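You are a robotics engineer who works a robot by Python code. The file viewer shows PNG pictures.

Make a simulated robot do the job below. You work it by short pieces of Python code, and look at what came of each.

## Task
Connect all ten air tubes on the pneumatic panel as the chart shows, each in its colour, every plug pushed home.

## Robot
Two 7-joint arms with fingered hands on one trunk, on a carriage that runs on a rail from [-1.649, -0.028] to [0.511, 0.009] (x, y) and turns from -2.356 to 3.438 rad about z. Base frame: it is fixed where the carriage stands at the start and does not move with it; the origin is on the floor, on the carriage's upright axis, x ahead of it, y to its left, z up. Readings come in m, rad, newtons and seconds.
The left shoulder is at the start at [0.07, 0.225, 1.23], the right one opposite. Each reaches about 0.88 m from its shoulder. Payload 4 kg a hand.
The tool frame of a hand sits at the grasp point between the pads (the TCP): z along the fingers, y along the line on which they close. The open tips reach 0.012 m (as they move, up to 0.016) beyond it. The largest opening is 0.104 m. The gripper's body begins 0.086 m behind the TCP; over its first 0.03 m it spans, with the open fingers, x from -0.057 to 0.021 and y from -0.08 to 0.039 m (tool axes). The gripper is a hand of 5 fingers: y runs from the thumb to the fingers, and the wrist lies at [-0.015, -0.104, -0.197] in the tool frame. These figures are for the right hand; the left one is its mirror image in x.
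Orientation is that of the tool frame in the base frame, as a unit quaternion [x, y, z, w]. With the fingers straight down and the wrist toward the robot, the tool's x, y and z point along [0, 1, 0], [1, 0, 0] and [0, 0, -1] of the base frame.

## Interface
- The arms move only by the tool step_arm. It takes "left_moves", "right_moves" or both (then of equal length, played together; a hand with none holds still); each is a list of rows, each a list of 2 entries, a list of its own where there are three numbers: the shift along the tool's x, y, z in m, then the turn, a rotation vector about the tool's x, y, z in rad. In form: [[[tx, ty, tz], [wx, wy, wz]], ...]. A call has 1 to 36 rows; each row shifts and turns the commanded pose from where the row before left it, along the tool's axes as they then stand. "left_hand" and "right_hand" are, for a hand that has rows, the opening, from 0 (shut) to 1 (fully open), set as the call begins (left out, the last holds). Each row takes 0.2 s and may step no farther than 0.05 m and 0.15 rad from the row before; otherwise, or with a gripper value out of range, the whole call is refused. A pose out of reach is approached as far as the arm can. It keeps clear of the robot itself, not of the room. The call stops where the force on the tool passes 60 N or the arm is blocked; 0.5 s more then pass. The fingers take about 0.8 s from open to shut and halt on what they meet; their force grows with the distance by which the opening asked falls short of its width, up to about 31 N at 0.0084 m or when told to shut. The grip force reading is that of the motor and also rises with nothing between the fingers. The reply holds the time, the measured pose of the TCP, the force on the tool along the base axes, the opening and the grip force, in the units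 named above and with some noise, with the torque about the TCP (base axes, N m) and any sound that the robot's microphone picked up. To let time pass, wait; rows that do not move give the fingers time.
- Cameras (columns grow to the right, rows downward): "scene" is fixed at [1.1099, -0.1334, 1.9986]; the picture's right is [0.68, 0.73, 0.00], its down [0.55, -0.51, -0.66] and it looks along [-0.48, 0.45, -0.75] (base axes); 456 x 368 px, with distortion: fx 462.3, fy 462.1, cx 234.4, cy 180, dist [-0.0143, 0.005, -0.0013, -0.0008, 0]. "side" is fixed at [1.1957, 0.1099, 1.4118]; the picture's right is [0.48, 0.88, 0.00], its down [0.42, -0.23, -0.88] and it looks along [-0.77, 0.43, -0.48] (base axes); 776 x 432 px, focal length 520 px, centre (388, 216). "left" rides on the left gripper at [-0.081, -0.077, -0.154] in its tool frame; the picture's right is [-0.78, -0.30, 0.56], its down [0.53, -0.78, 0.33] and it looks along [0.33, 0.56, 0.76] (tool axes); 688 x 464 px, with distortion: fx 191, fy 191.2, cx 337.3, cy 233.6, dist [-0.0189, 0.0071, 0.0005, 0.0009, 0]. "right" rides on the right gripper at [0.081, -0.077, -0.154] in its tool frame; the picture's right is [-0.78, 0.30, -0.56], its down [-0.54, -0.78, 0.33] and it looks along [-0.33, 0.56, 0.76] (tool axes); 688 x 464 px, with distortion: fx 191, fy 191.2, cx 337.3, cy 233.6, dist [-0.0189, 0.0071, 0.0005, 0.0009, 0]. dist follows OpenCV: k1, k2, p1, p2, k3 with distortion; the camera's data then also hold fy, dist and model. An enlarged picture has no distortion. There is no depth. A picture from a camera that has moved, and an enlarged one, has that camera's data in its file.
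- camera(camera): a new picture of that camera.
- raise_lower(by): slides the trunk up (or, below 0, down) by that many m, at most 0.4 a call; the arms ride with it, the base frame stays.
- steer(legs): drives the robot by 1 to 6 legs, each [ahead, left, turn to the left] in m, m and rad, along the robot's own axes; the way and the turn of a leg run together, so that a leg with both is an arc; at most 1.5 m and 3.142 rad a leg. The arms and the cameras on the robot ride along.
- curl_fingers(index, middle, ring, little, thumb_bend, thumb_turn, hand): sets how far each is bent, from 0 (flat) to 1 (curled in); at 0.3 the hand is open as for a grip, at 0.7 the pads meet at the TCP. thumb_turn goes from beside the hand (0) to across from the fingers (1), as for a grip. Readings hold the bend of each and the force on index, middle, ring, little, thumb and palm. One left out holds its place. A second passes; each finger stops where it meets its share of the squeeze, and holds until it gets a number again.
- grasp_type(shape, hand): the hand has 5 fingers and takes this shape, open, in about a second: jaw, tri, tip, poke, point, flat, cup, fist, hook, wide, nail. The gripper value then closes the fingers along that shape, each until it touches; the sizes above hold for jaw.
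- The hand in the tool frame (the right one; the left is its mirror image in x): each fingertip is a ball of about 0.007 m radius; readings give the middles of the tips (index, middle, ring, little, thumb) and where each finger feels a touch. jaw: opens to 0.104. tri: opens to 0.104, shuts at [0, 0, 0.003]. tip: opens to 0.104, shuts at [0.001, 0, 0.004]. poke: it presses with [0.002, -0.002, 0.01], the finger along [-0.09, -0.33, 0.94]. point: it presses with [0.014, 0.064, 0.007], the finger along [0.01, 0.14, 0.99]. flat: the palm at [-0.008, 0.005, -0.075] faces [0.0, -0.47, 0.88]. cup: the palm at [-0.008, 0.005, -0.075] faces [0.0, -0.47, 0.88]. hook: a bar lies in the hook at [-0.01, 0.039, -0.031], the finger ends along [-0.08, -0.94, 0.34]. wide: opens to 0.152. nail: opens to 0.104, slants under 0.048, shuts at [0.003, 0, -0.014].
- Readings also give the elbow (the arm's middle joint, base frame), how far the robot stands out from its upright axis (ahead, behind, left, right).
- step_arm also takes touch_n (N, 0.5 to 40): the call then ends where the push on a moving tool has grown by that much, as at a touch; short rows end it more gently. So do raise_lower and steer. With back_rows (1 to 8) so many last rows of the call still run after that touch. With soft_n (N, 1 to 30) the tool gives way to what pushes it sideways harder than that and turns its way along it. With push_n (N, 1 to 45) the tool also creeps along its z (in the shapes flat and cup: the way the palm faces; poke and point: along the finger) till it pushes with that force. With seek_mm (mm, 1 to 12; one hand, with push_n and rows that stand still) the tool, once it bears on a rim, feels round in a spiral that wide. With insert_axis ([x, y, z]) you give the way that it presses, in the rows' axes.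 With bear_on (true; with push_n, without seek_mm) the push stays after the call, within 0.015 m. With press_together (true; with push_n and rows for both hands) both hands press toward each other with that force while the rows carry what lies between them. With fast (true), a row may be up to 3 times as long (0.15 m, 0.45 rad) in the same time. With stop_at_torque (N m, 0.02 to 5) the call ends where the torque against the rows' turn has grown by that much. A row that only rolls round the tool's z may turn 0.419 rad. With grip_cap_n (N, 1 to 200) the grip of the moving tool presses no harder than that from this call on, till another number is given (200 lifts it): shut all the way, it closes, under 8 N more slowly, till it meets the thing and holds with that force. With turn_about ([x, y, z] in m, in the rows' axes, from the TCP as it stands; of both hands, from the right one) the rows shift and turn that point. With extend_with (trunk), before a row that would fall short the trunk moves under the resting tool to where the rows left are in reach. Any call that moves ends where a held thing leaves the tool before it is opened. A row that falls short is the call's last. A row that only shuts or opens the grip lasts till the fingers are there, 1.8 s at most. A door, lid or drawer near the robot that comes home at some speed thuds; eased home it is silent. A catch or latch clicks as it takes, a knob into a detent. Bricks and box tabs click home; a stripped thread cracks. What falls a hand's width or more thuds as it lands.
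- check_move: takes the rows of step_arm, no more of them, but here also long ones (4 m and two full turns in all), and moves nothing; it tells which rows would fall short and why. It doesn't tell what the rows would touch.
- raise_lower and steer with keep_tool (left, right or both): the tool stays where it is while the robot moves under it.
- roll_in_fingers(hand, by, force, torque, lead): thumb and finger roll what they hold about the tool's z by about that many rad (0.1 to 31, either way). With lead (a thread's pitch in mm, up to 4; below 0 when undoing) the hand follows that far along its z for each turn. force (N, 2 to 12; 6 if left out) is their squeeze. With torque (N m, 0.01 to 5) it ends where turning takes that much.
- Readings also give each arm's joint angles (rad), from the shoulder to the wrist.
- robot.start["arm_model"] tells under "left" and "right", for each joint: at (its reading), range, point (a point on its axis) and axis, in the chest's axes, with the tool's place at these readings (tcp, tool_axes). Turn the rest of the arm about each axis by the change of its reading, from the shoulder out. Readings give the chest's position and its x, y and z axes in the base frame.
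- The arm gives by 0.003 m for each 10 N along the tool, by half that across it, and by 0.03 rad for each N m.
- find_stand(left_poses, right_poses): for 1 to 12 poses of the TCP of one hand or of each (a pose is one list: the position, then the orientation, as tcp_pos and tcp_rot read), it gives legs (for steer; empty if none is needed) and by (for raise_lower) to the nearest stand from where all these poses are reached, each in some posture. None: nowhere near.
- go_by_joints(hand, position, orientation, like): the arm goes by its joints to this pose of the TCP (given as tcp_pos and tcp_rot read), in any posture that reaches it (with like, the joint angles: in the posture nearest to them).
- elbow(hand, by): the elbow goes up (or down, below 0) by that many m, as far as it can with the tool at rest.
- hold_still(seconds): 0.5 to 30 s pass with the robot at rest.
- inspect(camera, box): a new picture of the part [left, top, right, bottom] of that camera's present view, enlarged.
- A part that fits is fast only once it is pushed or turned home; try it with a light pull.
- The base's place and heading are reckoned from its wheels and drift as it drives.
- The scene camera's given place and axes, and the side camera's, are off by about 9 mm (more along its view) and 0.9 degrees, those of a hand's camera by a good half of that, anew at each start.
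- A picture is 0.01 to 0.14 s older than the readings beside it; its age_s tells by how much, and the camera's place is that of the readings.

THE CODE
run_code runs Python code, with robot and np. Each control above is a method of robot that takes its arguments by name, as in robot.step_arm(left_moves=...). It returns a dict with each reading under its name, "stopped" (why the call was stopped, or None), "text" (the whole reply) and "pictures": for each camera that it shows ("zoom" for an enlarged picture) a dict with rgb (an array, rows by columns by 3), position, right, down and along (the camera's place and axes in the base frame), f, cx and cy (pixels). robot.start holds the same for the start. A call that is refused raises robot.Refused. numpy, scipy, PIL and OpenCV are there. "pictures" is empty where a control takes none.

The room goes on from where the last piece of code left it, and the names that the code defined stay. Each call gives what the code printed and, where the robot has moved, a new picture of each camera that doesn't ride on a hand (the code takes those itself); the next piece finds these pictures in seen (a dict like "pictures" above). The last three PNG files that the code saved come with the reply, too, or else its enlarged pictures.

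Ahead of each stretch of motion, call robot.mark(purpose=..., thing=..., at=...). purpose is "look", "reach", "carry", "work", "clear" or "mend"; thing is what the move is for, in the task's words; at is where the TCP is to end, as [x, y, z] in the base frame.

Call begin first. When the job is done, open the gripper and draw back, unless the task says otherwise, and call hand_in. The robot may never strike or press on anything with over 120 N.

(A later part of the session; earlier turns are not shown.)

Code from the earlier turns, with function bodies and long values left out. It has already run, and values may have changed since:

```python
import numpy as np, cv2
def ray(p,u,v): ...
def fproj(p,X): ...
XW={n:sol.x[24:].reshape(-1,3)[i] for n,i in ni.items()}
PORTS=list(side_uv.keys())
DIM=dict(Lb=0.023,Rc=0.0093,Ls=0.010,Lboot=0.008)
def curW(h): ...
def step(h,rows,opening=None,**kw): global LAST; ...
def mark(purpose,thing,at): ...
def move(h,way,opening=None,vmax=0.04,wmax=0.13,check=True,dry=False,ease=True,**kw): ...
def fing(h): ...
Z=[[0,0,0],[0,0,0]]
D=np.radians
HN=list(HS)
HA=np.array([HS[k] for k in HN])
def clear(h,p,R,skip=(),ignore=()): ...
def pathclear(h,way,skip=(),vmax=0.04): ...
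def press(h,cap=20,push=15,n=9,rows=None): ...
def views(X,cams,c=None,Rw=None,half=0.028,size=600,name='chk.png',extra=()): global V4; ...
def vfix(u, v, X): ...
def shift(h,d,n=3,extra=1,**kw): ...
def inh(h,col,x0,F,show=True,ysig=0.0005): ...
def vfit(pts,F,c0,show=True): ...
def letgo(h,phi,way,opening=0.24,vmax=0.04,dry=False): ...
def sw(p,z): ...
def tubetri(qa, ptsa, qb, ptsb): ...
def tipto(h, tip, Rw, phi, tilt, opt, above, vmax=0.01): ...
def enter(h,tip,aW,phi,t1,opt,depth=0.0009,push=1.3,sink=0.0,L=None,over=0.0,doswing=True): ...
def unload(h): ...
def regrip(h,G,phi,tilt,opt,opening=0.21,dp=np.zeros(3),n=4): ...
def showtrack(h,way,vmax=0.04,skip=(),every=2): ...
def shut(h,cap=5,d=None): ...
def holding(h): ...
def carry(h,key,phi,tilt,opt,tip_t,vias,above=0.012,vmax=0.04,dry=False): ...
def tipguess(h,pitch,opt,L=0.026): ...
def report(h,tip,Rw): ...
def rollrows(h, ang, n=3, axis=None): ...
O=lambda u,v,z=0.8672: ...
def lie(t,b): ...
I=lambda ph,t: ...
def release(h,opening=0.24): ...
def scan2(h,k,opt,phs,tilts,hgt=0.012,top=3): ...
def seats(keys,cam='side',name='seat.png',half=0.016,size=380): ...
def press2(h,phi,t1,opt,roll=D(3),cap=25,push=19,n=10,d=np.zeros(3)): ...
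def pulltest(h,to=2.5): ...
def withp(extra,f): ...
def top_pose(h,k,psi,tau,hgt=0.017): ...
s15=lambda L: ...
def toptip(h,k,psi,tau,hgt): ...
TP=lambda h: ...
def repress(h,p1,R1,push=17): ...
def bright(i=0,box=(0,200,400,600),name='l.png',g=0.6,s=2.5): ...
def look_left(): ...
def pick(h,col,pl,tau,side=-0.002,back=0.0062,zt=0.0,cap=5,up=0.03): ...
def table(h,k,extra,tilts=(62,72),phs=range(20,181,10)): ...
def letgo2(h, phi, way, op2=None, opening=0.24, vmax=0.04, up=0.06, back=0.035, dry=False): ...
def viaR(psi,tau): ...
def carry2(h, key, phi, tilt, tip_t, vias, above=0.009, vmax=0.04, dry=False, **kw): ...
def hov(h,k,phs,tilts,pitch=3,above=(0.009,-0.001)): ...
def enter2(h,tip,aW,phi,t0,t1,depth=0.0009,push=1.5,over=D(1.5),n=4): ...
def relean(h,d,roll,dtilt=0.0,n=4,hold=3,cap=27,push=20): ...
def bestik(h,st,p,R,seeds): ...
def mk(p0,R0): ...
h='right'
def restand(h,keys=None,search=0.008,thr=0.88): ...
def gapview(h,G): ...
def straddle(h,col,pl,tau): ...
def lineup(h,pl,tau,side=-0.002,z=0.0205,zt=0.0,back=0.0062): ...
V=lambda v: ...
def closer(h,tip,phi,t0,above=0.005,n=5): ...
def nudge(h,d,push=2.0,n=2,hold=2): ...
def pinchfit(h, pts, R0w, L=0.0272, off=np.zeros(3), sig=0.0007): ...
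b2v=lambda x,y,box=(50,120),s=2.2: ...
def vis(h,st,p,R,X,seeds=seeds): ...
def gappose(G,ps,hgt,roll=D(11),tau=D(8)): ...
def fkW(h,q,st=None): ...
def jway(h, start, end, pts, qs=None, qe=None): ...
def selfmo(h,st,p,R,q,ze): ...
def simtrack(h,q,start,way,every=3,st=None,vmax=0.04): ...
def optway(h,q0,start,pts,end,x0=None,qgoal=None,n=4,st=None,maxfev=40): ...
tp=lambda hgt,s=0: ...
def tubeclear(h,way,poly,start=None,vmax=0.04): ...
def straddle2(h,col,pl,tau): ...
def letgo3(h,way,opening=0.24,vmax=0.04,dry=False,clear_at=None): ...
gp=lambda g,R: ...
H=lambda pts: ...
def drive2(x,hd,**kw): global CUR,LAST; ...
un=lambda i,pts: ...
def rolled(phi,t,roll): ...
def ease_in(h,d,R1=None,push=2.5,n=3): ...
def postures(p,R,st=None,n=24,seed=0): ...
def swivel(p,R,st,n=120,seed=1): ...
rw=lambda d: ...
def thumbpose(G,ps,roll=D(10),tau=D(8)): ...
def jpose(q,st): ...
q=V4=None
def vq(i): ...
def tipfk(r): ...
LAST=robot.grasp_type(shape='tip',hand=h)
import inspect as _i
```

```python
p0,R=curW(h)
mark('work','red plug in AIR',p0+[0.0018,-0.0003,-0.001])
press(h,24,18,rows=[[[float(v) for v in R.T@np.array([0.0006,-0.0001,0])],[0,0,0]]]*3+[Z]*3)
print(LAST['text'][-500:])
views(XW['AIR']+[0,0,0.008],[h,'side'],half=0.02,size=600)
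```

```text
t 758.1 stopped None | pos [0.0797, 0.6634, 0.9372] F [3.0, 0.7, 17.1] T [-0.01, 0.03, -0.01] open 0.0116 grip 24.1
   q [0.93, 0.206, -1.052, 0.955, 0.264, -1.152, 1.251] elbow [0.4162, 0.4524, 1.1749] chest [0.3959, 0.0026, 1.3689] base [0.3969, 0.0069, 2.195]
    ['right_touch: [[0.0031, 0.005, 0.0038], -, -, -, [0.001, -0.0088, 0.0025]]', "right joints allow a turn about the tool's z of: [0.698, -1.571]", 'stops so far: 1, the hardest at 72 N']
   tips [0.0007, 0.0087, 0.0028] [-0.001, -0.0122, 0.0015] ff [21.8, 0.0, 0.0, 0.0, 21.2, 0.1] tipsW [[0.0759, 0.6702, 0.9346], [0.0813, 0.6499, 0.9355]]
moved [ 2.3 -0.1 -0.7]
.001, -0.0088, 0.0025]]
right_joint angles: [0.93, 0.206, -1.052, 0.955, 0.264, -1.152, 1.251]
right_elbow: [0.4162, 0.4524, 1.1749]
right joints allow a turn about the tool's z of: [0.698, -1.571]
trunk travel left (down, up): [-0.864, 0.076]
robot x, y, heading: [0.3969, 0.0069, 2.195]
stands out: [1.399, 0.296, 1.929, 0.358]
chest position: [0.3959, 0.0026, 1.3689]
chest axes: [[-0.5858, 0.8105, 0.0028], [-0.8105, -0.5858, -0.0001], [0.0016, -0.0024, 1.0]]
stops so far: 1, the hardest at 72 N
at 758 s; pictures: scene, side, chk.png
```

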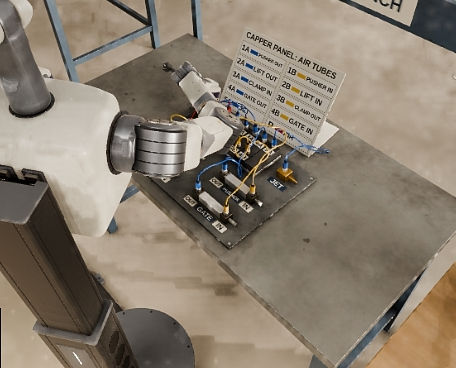

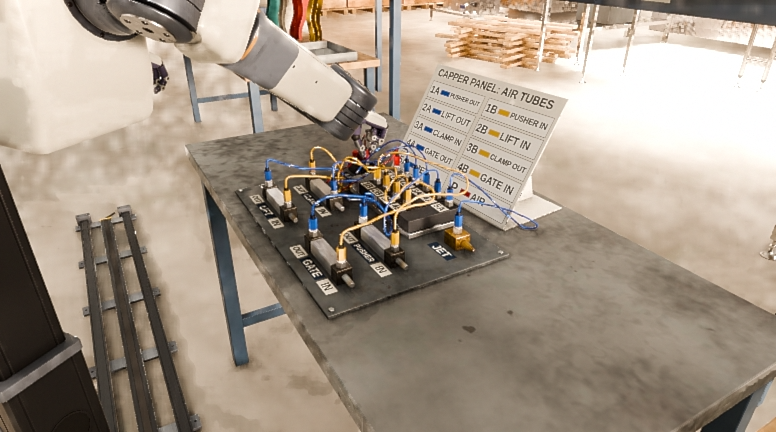

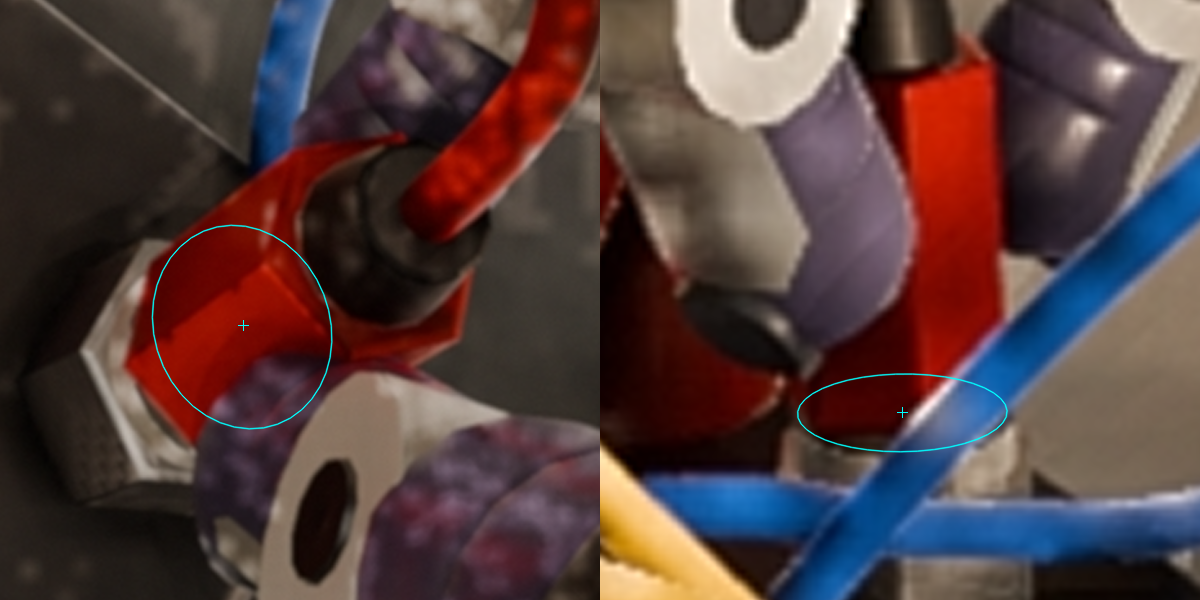

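```python
seats(['AIR','P','JET'],half=0.012,size=520)
```

```text
at 758 s; pictures: seat.png
```

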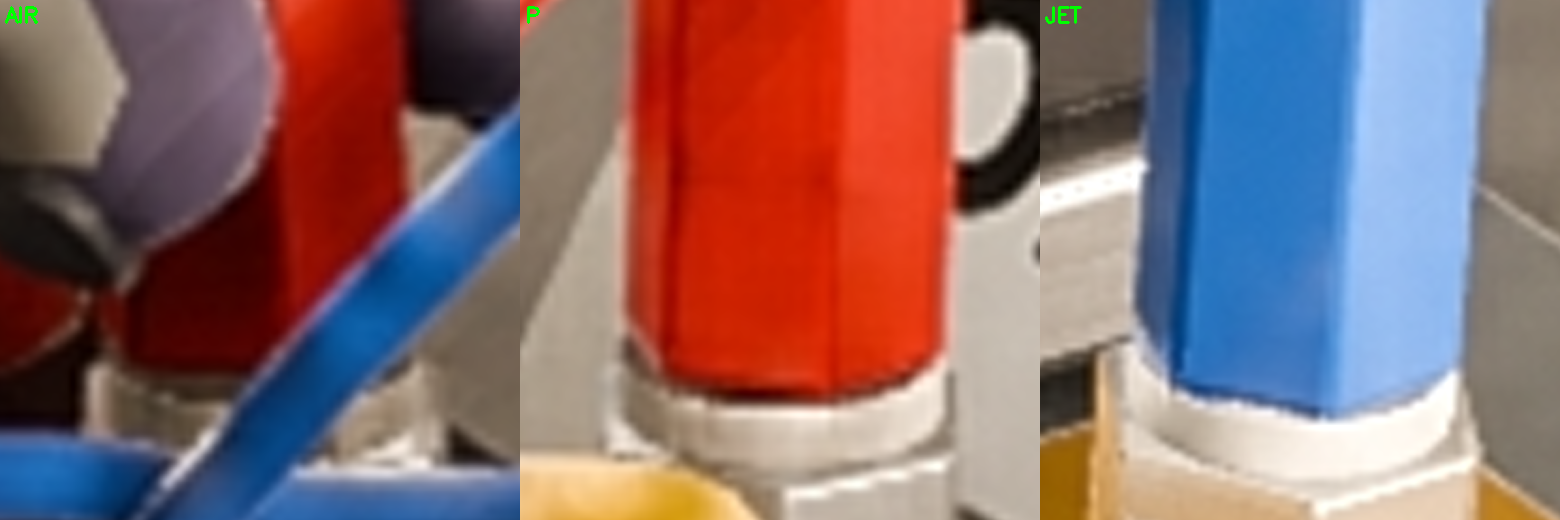

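```python
p0,R=curW(h)
mark('work','red plug in AIR',p0+[0.001,0.0006,-0.0005])
press(h,24,18,rows=[[[float(v) for v in R.T@np.array([0.0005,0.0003,0])],[0,0,0]]]*2+[Z]*2)
seats(['AIR','P','JET'],half=0.012,size=520)
```

```text
t 759.2 stopped None | pos [0.0802, 0.6659, 0.9353] F [2.1, -0.1, 17.0] T [-0.05, 0.03, -0.02] open 0.0116 grip 24.1
   q [0.927, 0.209, -1.052, 0.958, 0.262, -1.145, 1.253] elbow [0.4209, 0.4487, 1.1743] chest [0.3958, 0.003, 1.3688] base [0.3969, 0.0069, 2.195]
    ['right_touch: [[0.0033, 0.0054, 0.002], -, -, -, [0.0002, -0.0082, 0.0019]]', "right joints allow a turn about the tool's z of: [0.698, -1.571]", 'stops so far: 1, the hardest at 72 N']
   tips [0.0007, 0.0082, 0.0018] [-0.0034, -0.0125, 0.0019] ff [20.4, 0.0, 0.0, 0.1, 20.8, 0.0] tipsW [[0.0766, 0.6722, 0.9337], [0.0841, 0.6525, 0.933]]
moved [ 0.5  2.5 -1.9]
at 759 s; pictures: scene, side, seat.png
```

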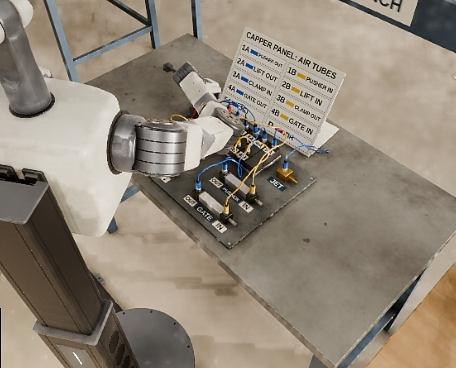

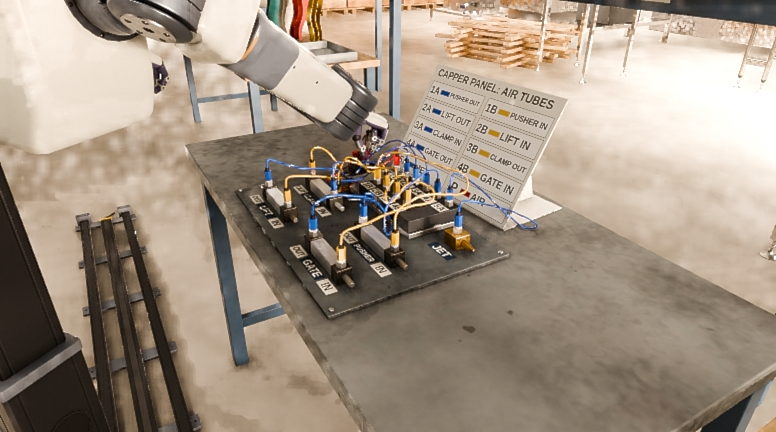

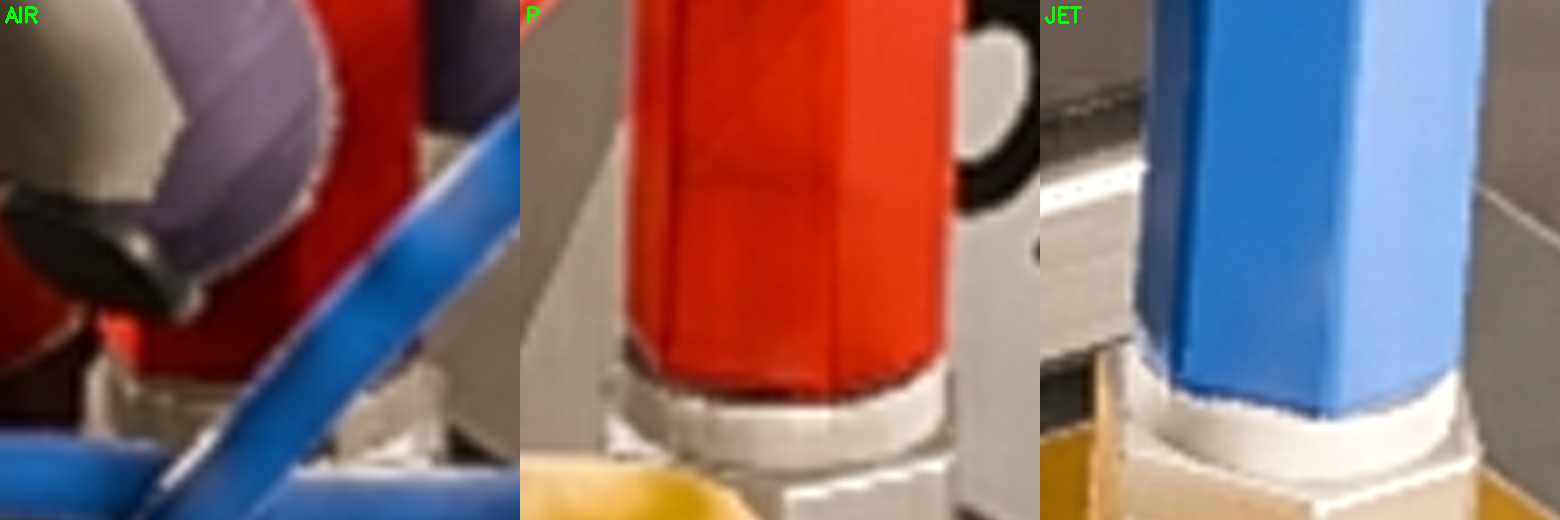

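```python
p0,R=curW(h)
mark('clear','red plug in AIR',p0+[0,0,0.1])
shift(h,[0,0,0.0065],2); fing(h)
```

```text
t 760.0 stopped None | pos [0.0811, 0.6647, 0.9349] F [1.8, 0.3, 9.5] T [0.02, 0.05, -0.04] open 0.0111 grip 24.3
   q [0.922, 0.216, -1.049, 0.974, 0.26, -1.154, 1.255] elbow [0.4196, 0.4485, 1.173] chest [0.3958, 0.0047, 1.3681] base [0.3969, 0.0069, 2.195]
    ['right_touch: [[0.0035, 0.0047, 0.0032], -, -, -, [0.0005, -0.0089, 0.0012]]', "right joints allow a turn about the tool's z of: [0.698, -1.571]", 'stops so far: 1, the hardest at 72 N']
   tips [0.0029, 0.0074, 0.0043] [-0.0018, -0.0116, 0.0019] ff [19.7, 0.1, 0.0, 0.1, 19.8, 0.0] tipsW [[0.0753, 0.6699, 0.9309], [0.0833, 0.652, 0.9327]]
at 760 s; pictures: scene, side
```

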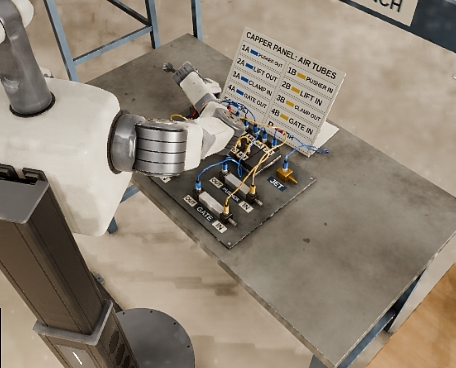

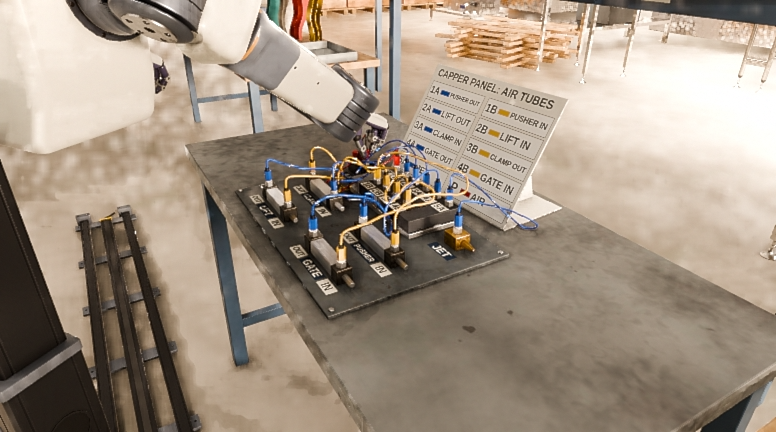

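```python
p0,R=curW(h)
def wr(d): return [[float(v) for v in R.T@np.array(d)],[0,0,0]]
rows=[wr([0,0,0.003]),wr([0,0,0.002]),wr([0,0,0.004]),wr([0,0,0.010]),wr([0,0,0.016]),wr([0,0,0.02]),wr([0,0,0.022]),wr([0,0,0.018]),wr([0,0,0.01])]
print(robot.check_move(right_moves=rows)['text'][:200])
step(h,rows,opening=0.32); fing(h)
seats(['AIR','P','JET'],half=0.012,size=520)
```

```text
every row is in reach
right fingertips at the last pose, as now bent (base frame): [[0.078, 0.673, 1.032], [0.092, 0.665, 1.093], [0.11, 0.666, 1.099], [0.122, 0.666, 1.104], [0.085, 0.654, 1.032]]
t 762.2 stopped None | pos [0.0802, 0.6649, 1.0352] F [0.5, 0.2, 0.6] T [0.01, 0.02, 0.02] open 0.0324 grip 0.1
   q [1.023, 0.276, -1.002, 1.171, 0.351, -1.389, 1.192] elbow [0.4309, 0.4739, 1.2049] chest [0.3942, 0.0067, 1.3682] base [0.3969, 0.0069, 2.195]
    ["right joints allow a turn about the tool's z of: [1.047, -1.745]", 'stops so far: 1, the hardest at 72 N']
   tips [0.001, 0.0234, 0.0033] [-0.0018, -0.0249, 0.0029] ff [0.1, 0.0, 0.1, 0.0, 0.0, 0.0] tipsW [[0.0736, 0.6861, 1.032], [0.0846, 0.639, 1.0322]]
at 762 s; pictures: scene, side, seat.png
```

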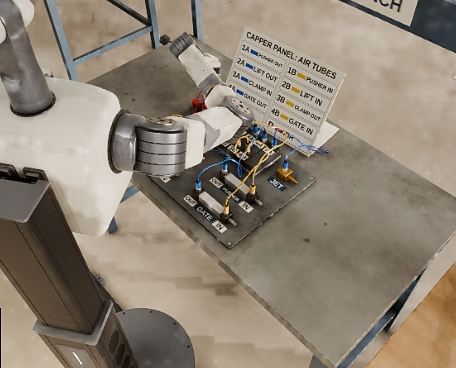

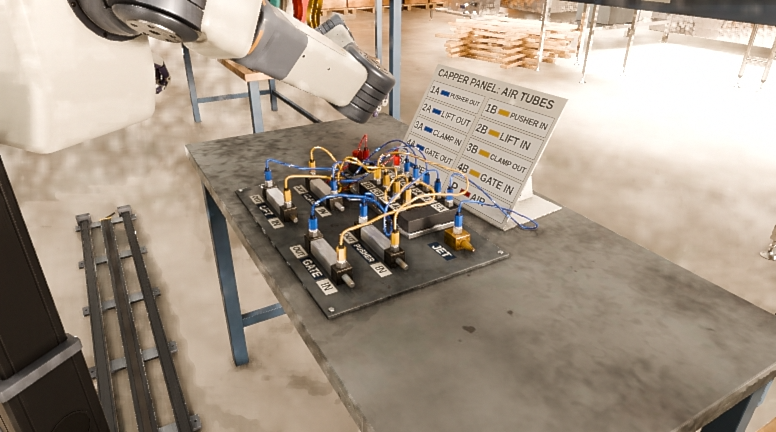

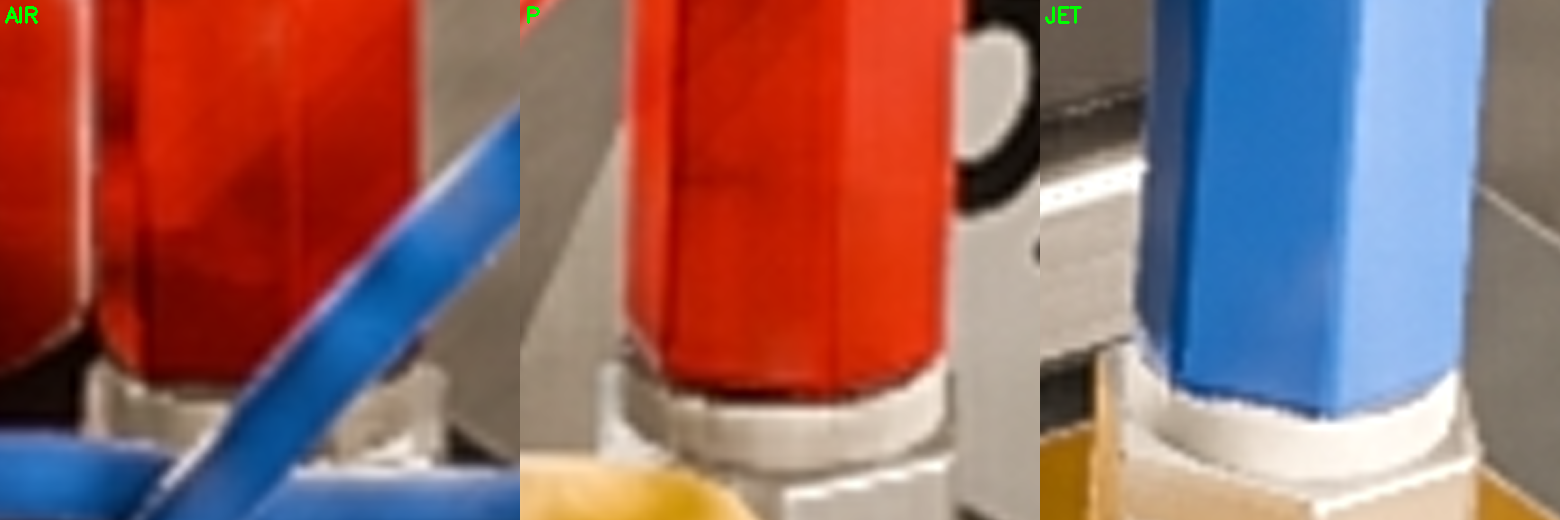

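```python
views(XW['P']+[0,0,0.025],[h,'side','scene'],half=0.07,size=640)
```

```text
at 762 s; pictures: chk.png
```

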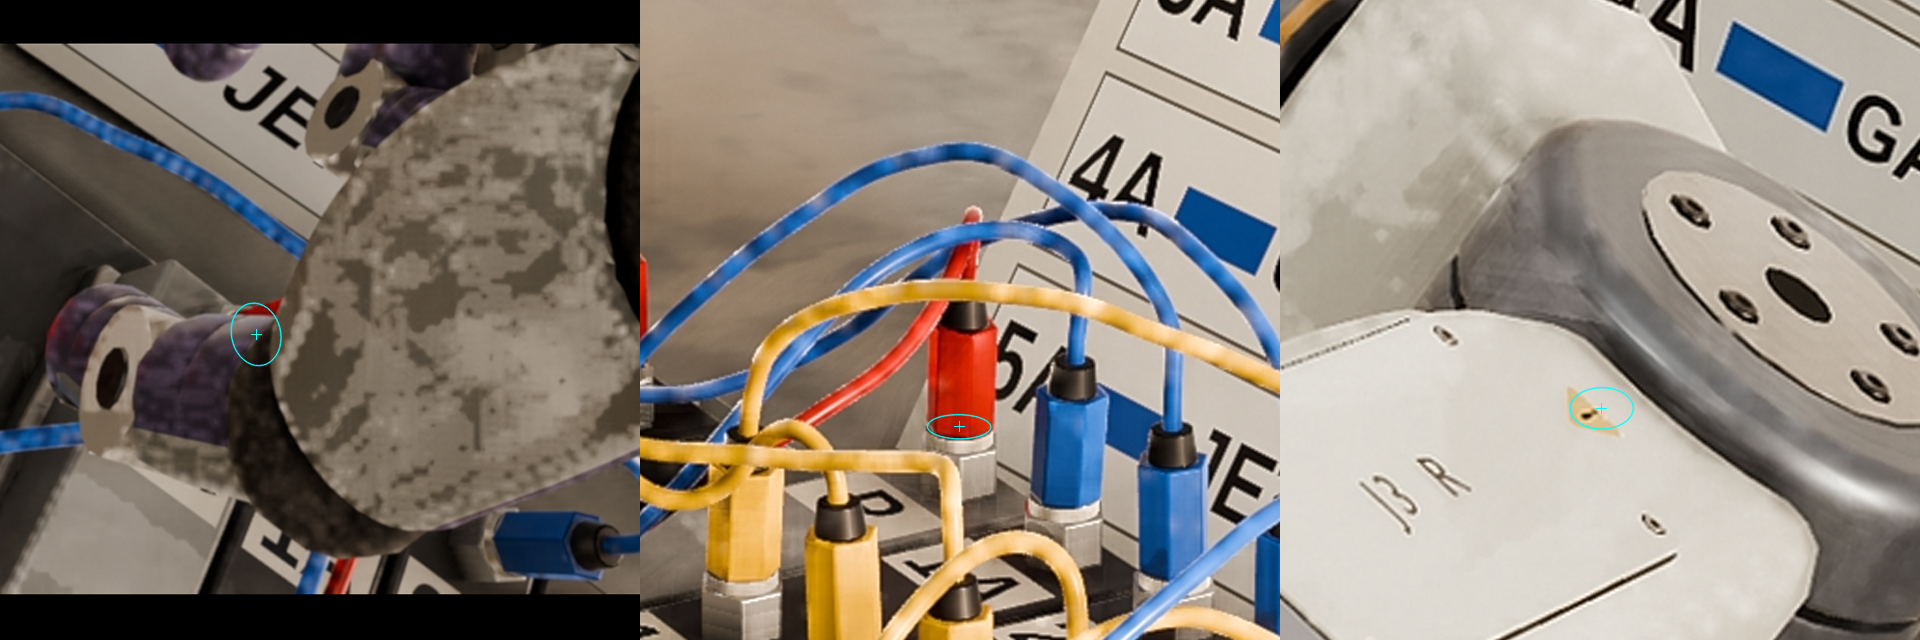

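```python
from PIL import Image
q=robot.camera(camera='right')['pictures']['right']
Image.fromarray(cv2.resize(q['rgb'],None,fx=2,fy=2,interpolation=cv2.INTER_CUBIC)).save('hand.png')
for ps in (190,200,210,220,230):
    p,R=toptip(h,'P',D(ps),D(3),0.0205)
    print(ps,p.round(4),clear(h,p,R,skip=('P',)))
```

```text
190 [0.1586 0.7061 0.9464] (0.0169, 'r_dip', 'p1A')
200 [0.1584 0.7062 0.9464] (0.018, 'r_dip', 'p1A')
210 [0.1582 0.7062 0.9464] (0.0202, 'r_dip', 'p1A')
220 [0.158  0.7063 0.9464] (0.0191, 't_ip', 'p1A')
230 [0.1578 0.7063 0.9464] (0.0127, 't_ip', 'p1A')
at 762 s; pictures: hand.png
```

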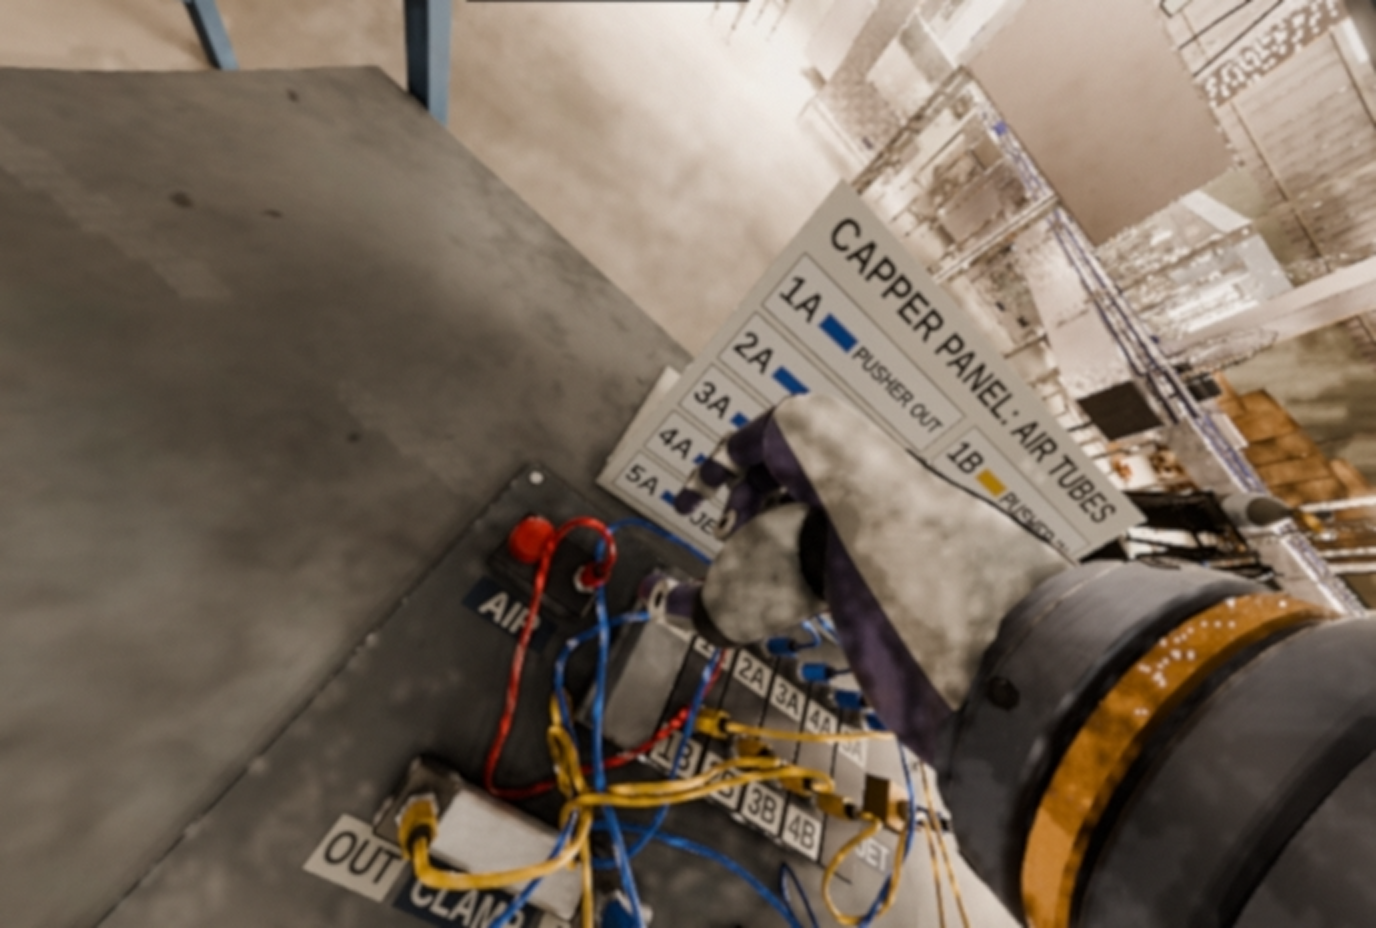

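```python
KEY='P'
p1,R1=toptip(h,'P',D(205),D(3),0.0205)
way=[(p1+[0,0,0.075],R1)]
print(pathclear(h,way,vmax=0.025)); 
if move(h,way,vmax=0.025,dry=True):
    mark('reach','red plug in P',p1)
    move(h,way,opening=0.28,vmax=0.025); fing(h)
views(XW['P']+[0,0,0.03],[h,'side'],half=0.06,size=800)
```

```text
(0.0698, 'i_tip', 'pP', 5)
6 rows; check: every row is in reach
right fingertips at the last pose, as now bent (base frame): [[0.15, 0.729, 1.017], [0.173, 0.709, 1.067], [0.189, 0.713, 1.075], [0.201, 0.718, 1.081], [0.172, 0.686, 1.018]]
t 763.8 stopped None | pos [0.1624, 0.7088, 1.0198] F [0.0, -0.2, 0.2] T [0.02, -0.01, -0.03] open 0.0292 grip 0.1
   q [0.932, 0.538, -0.939, 1.311, 0.543, -1.164, 0.855] elbow [0.5187, 0.4911, 1.1961] chest [0.3941, 0.0067, 1.3682] base [0.3969, 0.0069, 2.195]
    ["right joints allow a turn about the tool's z of: [1.571, -1.571]", 'stops so far: 1, the hardest at 72 N']
   tips [-0.0004, 0.0217, 0.0043] [0.0001, -0.0216, 0.0029] ff [0.0, 0.0, 0.0, 0.1, 0.0, 0.0] tipsW [[0.1519, 0.7272, 1.0156], [0.1697, 0.6877, 1.0168]]
at 764 s; pictures: scene, side, chk.png
```

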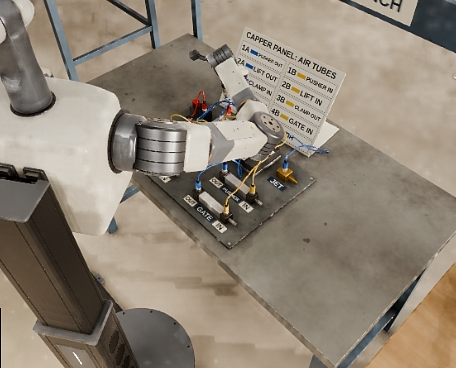

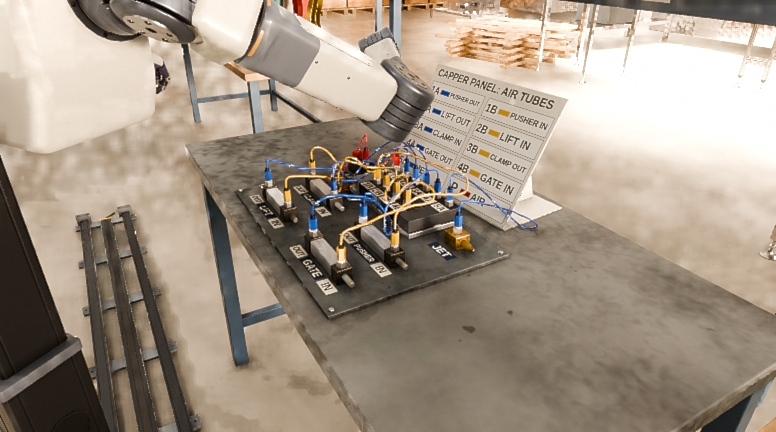

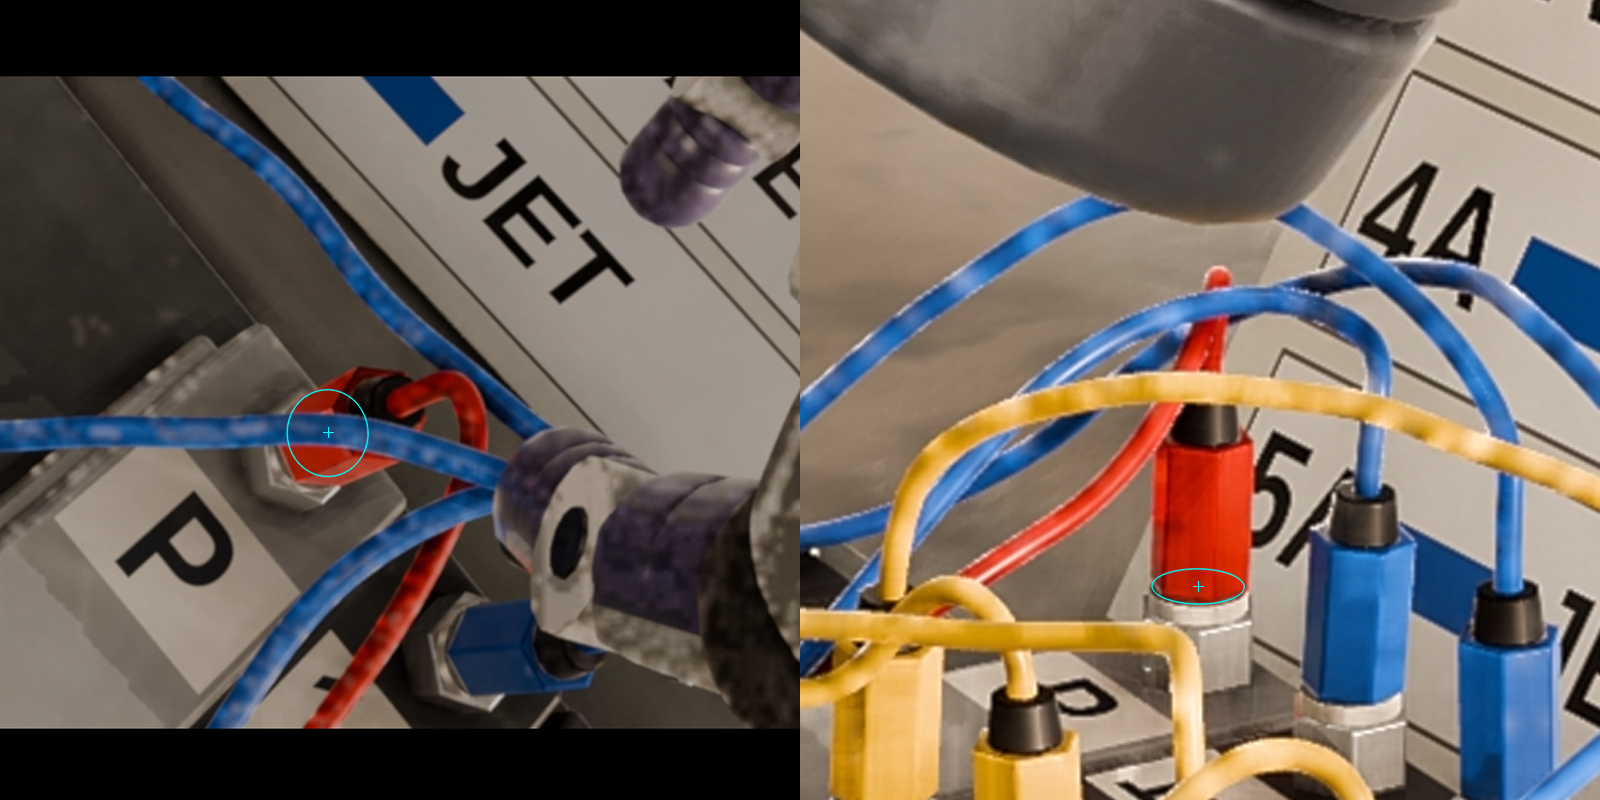

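```python
print(DIM)
import copy
V4bak=copy.deepcopy(V4)
Xb=XW['P']+[0,0,0.0325]
vfix(399,401,Xb); vfix(1205,441,XW['P']+[0,0,0.0245])
qa,qb=vq(0),vq(1)
print('boot top in side',fproj(qb,Xb), 'collar in hand',fproj(qa,XW['P']), 'collar side',fproj(qb,XW['P']))
S=lambda L:[(u-800,v) for u,v in L]
tA=tubetri(qa,[(150,82),(230,140),(300,207),(350,275),(400,330),(470,378),(535,428)],qb,S([(1600,400),(1540,335),(1480,280),(1430,268),(1350,272),(1250,305),(1170,350),(1100,400),(1000,465),(920,505),(800,535)]))
tB=tubetri(qa,[(5,435),(120,433),(230,432),(330,431),(420,445),(495,472)],qb,S([(1510,580),(1510,470),(1480,385),(1400,290),(1300,215),(1200,190),(1100,208),(1000,262),(900,335),(800,420)]))
tC=tubetri(qa,[(488,503),(420,525),(350,570),(280,640),(225,720)],qb,S([(1370,490),(1378,400),(1365,340),(1320,308),(1250,298),(1180,312),(1100,352),(1030,405),(950,485),(860,580)]))
tR=tubetri(qa,[(420,392),(450,384),(472,420),(465,480),(440,550),(385,640),(322,720)],qb,S([(1212,400),(1215,330),(1217,275),(1205,320),(1185,385),(1140,460),(1060,525),(980,570),(930,610)]))
for n,t in zip('ABCR',(tA,tB,tC,tR)):
    print(n); print((np.c_[t[:,:3]-XW['P'],t[:,3]]*1000).round(1))
```

```text
{'Lb': 0.024, 'Rc': 0.0081, 'Ls': 0.0092, 'Lboot': 0.008}
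boot top in side [[405.6413 390.9299]] collar in hand [[320.018  436.1666]] collar side [[403.0593 592.5217]]
A
[[-63.7  12.5   4.1   0.1]
 [-47.3  12.3  15.4   0. ]
 [-31.9   9.9  25.2   0.1]
 [-19.1   6.3  32.4   0.1]
 [ -8.5   4.4  38.4   0.1]
 [  2.7   4.9  45.6   0. ]
 [ 13.3   5.2  51.3   0. ]]
B
[[-31.5 -45.4  30.9   0.2]
 [-22.8 -37.3  42.    0.1]
 [-14.5 -29.5  51.7   0.2]
 [ -6.8 -21.8  59.3   0.1]
 [  1.4 -16.2  65.    0.1]
 [  9.9 -12.   68.5   0.1]]
C
[[ 15.7  -8.   52.6   0. ]
 [ 11.9 -16.1  49.6   0.1]
 [ 10.4 -25.8  45.5   0.1]
 [ 11.5 -37.   40.2   0.1]
 [ 14.8 -47.1  35.4   0.1]]
R
[[  0.4   1.1  37.7   0. ]
 [  1.1   1.   47.3   0. ]
 [  6.1  -1.9  51.9   0. ]
 [ 12.5  -5.8  46.5   0. ]
 [ 17.7 -13.4  42.9   0. ]
 [ 23.1 -24.1  34.1   0.1]
 [ 25.6 -35.8  29.4   0. ]]
at 764 s; pictures: none, as the robot has not moved
```

```python
for n,a in zip(HN,HA): print(n,(a*1000).round(0))
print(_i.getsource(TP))
print([ (k,(XW[k]-XW['P']).round(3)) for k in ('1A','1B','2B','2A')])
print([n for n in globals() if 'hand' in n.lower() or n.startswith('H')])
```

```text
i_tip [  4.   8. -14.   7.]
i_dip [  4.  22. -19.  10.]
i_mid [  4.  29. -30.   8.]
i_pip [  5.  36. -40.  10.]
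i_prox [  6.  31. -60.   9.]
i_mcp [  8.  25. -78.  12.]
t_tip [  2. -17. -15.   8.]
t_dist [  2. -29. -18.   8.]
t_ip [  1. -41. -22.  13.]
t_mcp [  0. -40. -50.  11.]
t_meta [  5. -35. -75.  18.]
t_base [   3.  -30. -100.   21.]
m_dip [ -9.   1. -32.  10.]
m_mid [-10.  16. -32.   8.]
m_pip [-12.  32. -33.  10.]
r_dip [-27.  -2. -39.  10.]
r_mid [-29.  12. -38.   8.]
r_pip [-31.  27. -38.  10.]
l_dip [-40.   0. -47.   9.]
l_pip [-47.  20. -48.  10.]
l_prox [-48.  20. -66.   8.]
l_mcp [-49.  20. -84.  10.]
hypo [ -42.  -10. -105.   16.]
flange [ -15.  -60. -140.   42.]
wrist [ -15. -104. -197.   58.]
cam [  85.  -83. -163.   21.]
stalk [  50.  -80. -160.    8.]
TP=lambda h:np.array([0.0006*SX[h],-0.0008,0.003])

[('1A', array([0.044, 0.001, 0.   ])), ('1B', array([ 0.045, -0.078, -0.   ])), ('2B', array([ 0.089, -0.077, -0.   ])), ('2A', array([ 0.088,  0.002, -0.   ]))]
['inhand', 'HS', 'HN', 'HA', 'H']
at 764 s; pictures: none, as the robot has not moved
```

```python
p1,R1=toptip(h,'P',D(172),D(3),0.0205)
way=[(p1+[0,0,0.062],R1),(p1+[0,0,0.012],R1)]
print(pathclear(h,way,vmax=0.018,skip=('P',)))
showtrack(h,way,vmax=0.018,skip=('P',))
if move(h,way,vmax=0.018,dry=True):
    mark('reach','red plug in P',p1)
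    move(h,way,opening=0.66,vmax=0.018); fing(h)
    print('off',((curW(h)[0]-p1)*1000).round(1))
views(XW['P']+[0,0,0.02],[h,'side'],half=0.05,size=800)
```

```text
(0.0286, 'r_dip', 'p1A', 9)
0 [0.161 0.707 1.02 ] (0.075, 't_tip', 'p1A') [ 0.94  0.53 -0.95  1.31  0.52 -1.19  0.91] 0.0 0.82 [0.52 0.49 1.2 ]
2 [0.16  0.706 1.017] (0.0751, 't_tip', 'p1A') [ 0.94  0.48 -0.96  1.29  0.42 -1.3   1.12] 0.0 0.7 [0.5  0.49 1.2 ]
4 [0.159 0.706 1.012] (0.0718, 'i_tip', 'p1A') [ 0.96  0.41 -0.97  1.23  0.33 -1.42  1.33] 0.0 0.58 [0.48 0.48 1.19]
6 [0.159 0.706 0.997] (0.0592, 'i_tip', 'p1A') [ 0.95  0.38 -0.98  1.17  0.3  -1.45  1.42] 0.0 0.56 [0.47 0.48 1.19]
8 [0.159 0.706 0.965] (0.0347, 'r_dip', 'p1A') [ 0.93  0.36 -1.    1.1   0.28 -1.37  1.44] 0.0 0.63 [0.46 0.47 1.18]
9 [0.159 0.706 0.958] (0.0286, 'r_dip', 'p1A') [ 0.92  0.35 -1.    1.09  0.27 -1.36  1.44] 0.0 0.65 [0.46 0.47 1.18]
10 rows; check: every row is in reach
right fingertips at the last pose, as now bent (base frame): [[0.161, 0.727, 0.955], [0.169, 0.701, 1.006], [0.185, 0.696, 1.013], [0.196, 0.693, 1.019], [0.155, 0.685, 0.956]]
t 766.3 stopped None | pos [0.1585, 0.7073, 0.9584] F [-0.8, 0.1, 0.5] T [0.03, -0.04, 0.0] open 0.0671 grip 0.0
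   q [0.897, 0.333, -0.949, 1.086, 0.23, -1.361, 1.414] elbow [0.4572, 0.4649, 1.1725] chest [0.3954, 0.0073, 1.3684] base [0.3969, 0.0069, 2.195]
    ["right joints allow a turn about the tool's z of: [0.698, -1.92]", 'stops so far: 1, the hardest at 72 N']
   tips [0.0004, 0.0406, 0.0039] [0.0002, -0.0416, 0.0035] ff [0.0, 0.0, 0.0, 0.0, 0.0, 0.0] tipsW [[0.1619, 0.7462, 0.9545], [0.1508, 0.6647, 0.9549]]
off [-1.9  0.  12. ]
at 766 s; pictures: scene, side, chk.png
```

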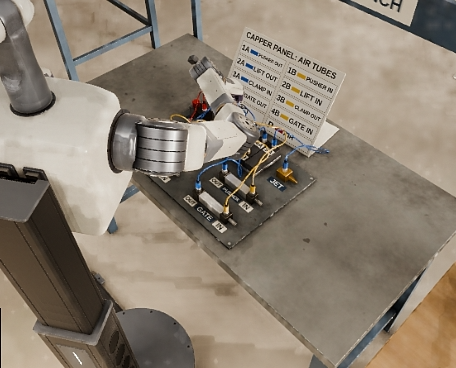

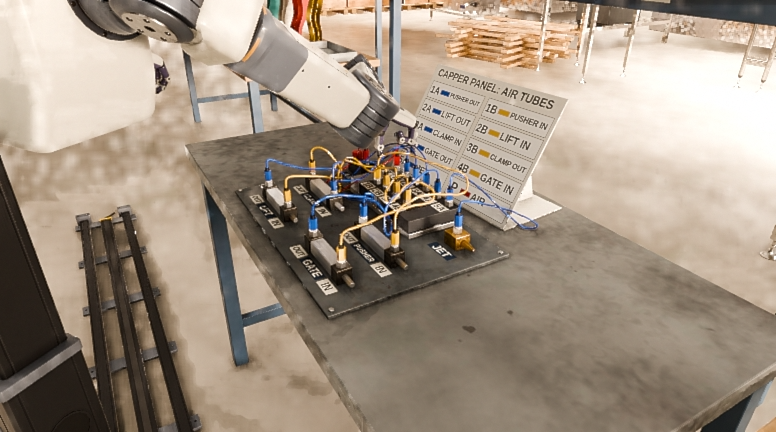

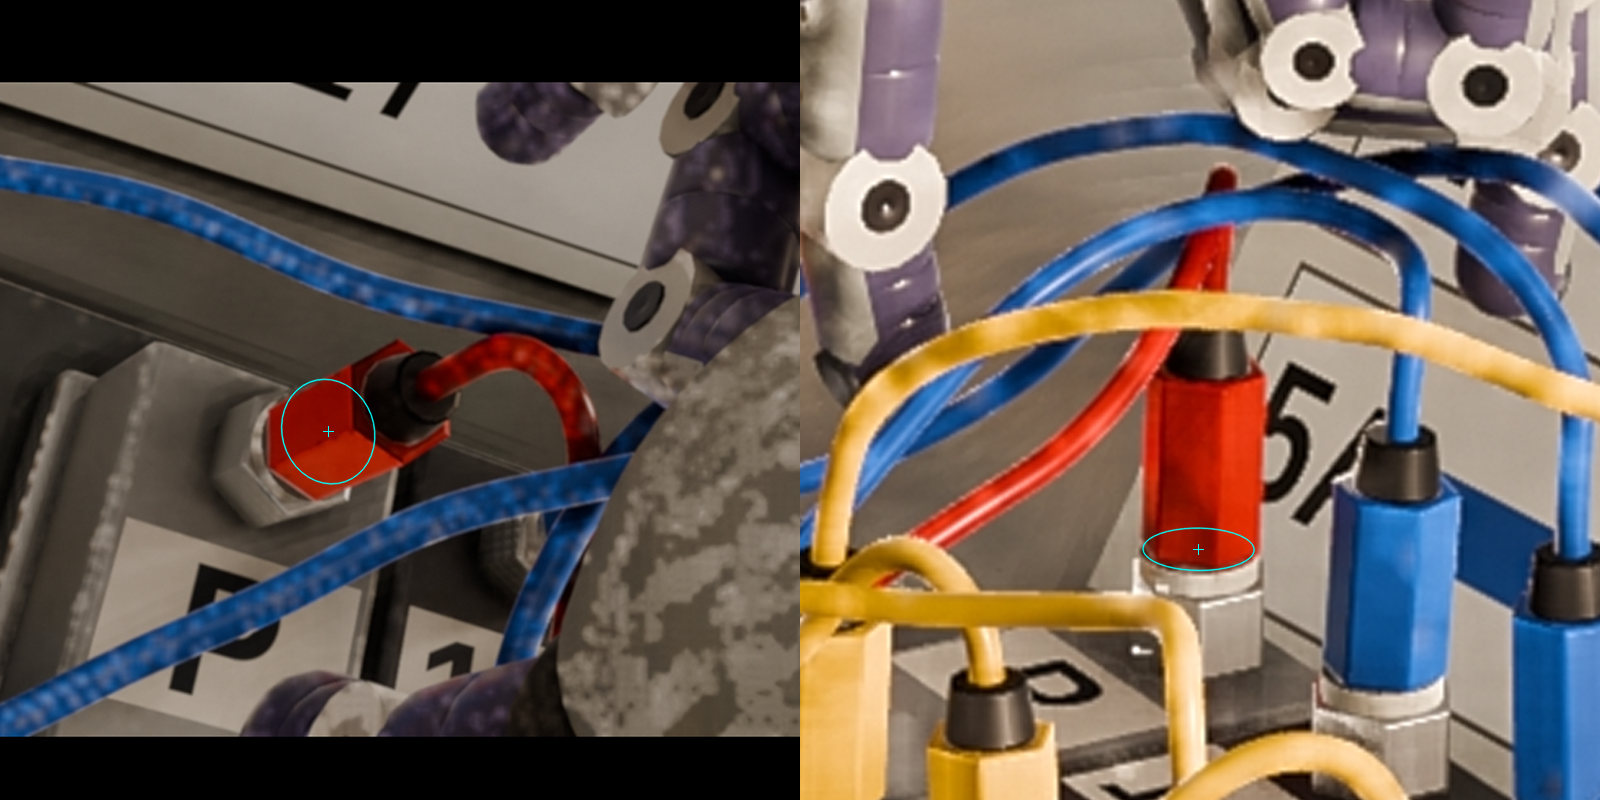

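```python
qa=vq(0); o,d=ray(qa,428,384); Xb=o+d*((0.9557-o[2])/d[2]); print('boot top rel P',((Xb-XW['P'])*1000).round(1))
p1,R1=toptip(h,'P',D(172),D(3),0.0195)
p1=p1+np.r_[np.clip((Xb-XW['P'])[:2],-0.0015,0.0015)*0.5,0]+[0.0006,0.0004,0]
mark('reach','red plug in P',p1)
move(h,[(p1,R1)],opening=0.27,vmax=0.006); fing(h)
print('off',((curW(h)[0]-p1)*1000).round(1))
views(XW['P']+[0,0,0.02],[h,'side'],half=0.04,size=800)
```

```text
boot top rel P [-2.9 -1.8 32.7]
t 767.8 stopped None | pos [0.1607, 0.7058, 0.9468] F [0.3, -0.3, 2.0] T [-0.01, 0.0, 0.0] open 0.0274 grip 0.1
   q [0.888, 0.323, -0.953, 1.056, 0.225, -1.34, 1.412] elbow [0.4587, 0.4606, 1.1722] chest [0.3954, 0.007, 1.3684] base [0.3969, 0.0069, 2.195]
    ["right joints allow a turn about the tool's z of: [0.698, -1.92]", 'stops so far: 1, the hardest at 72 N']
   tips [0.0008, 0.0194, 0.0053] [0.0, -0.0206, 0.0035] ff [0.0, 0.0, 0.1, 0.0, 0.1, 0.0] tipsW [[0.1608, 0.7237, 0.9415], [0.1562, 0.684, 0.9434]]
off [ 0.5 -1.1  1.4]
at 768 s; pictures: scene, side, chk.png
```

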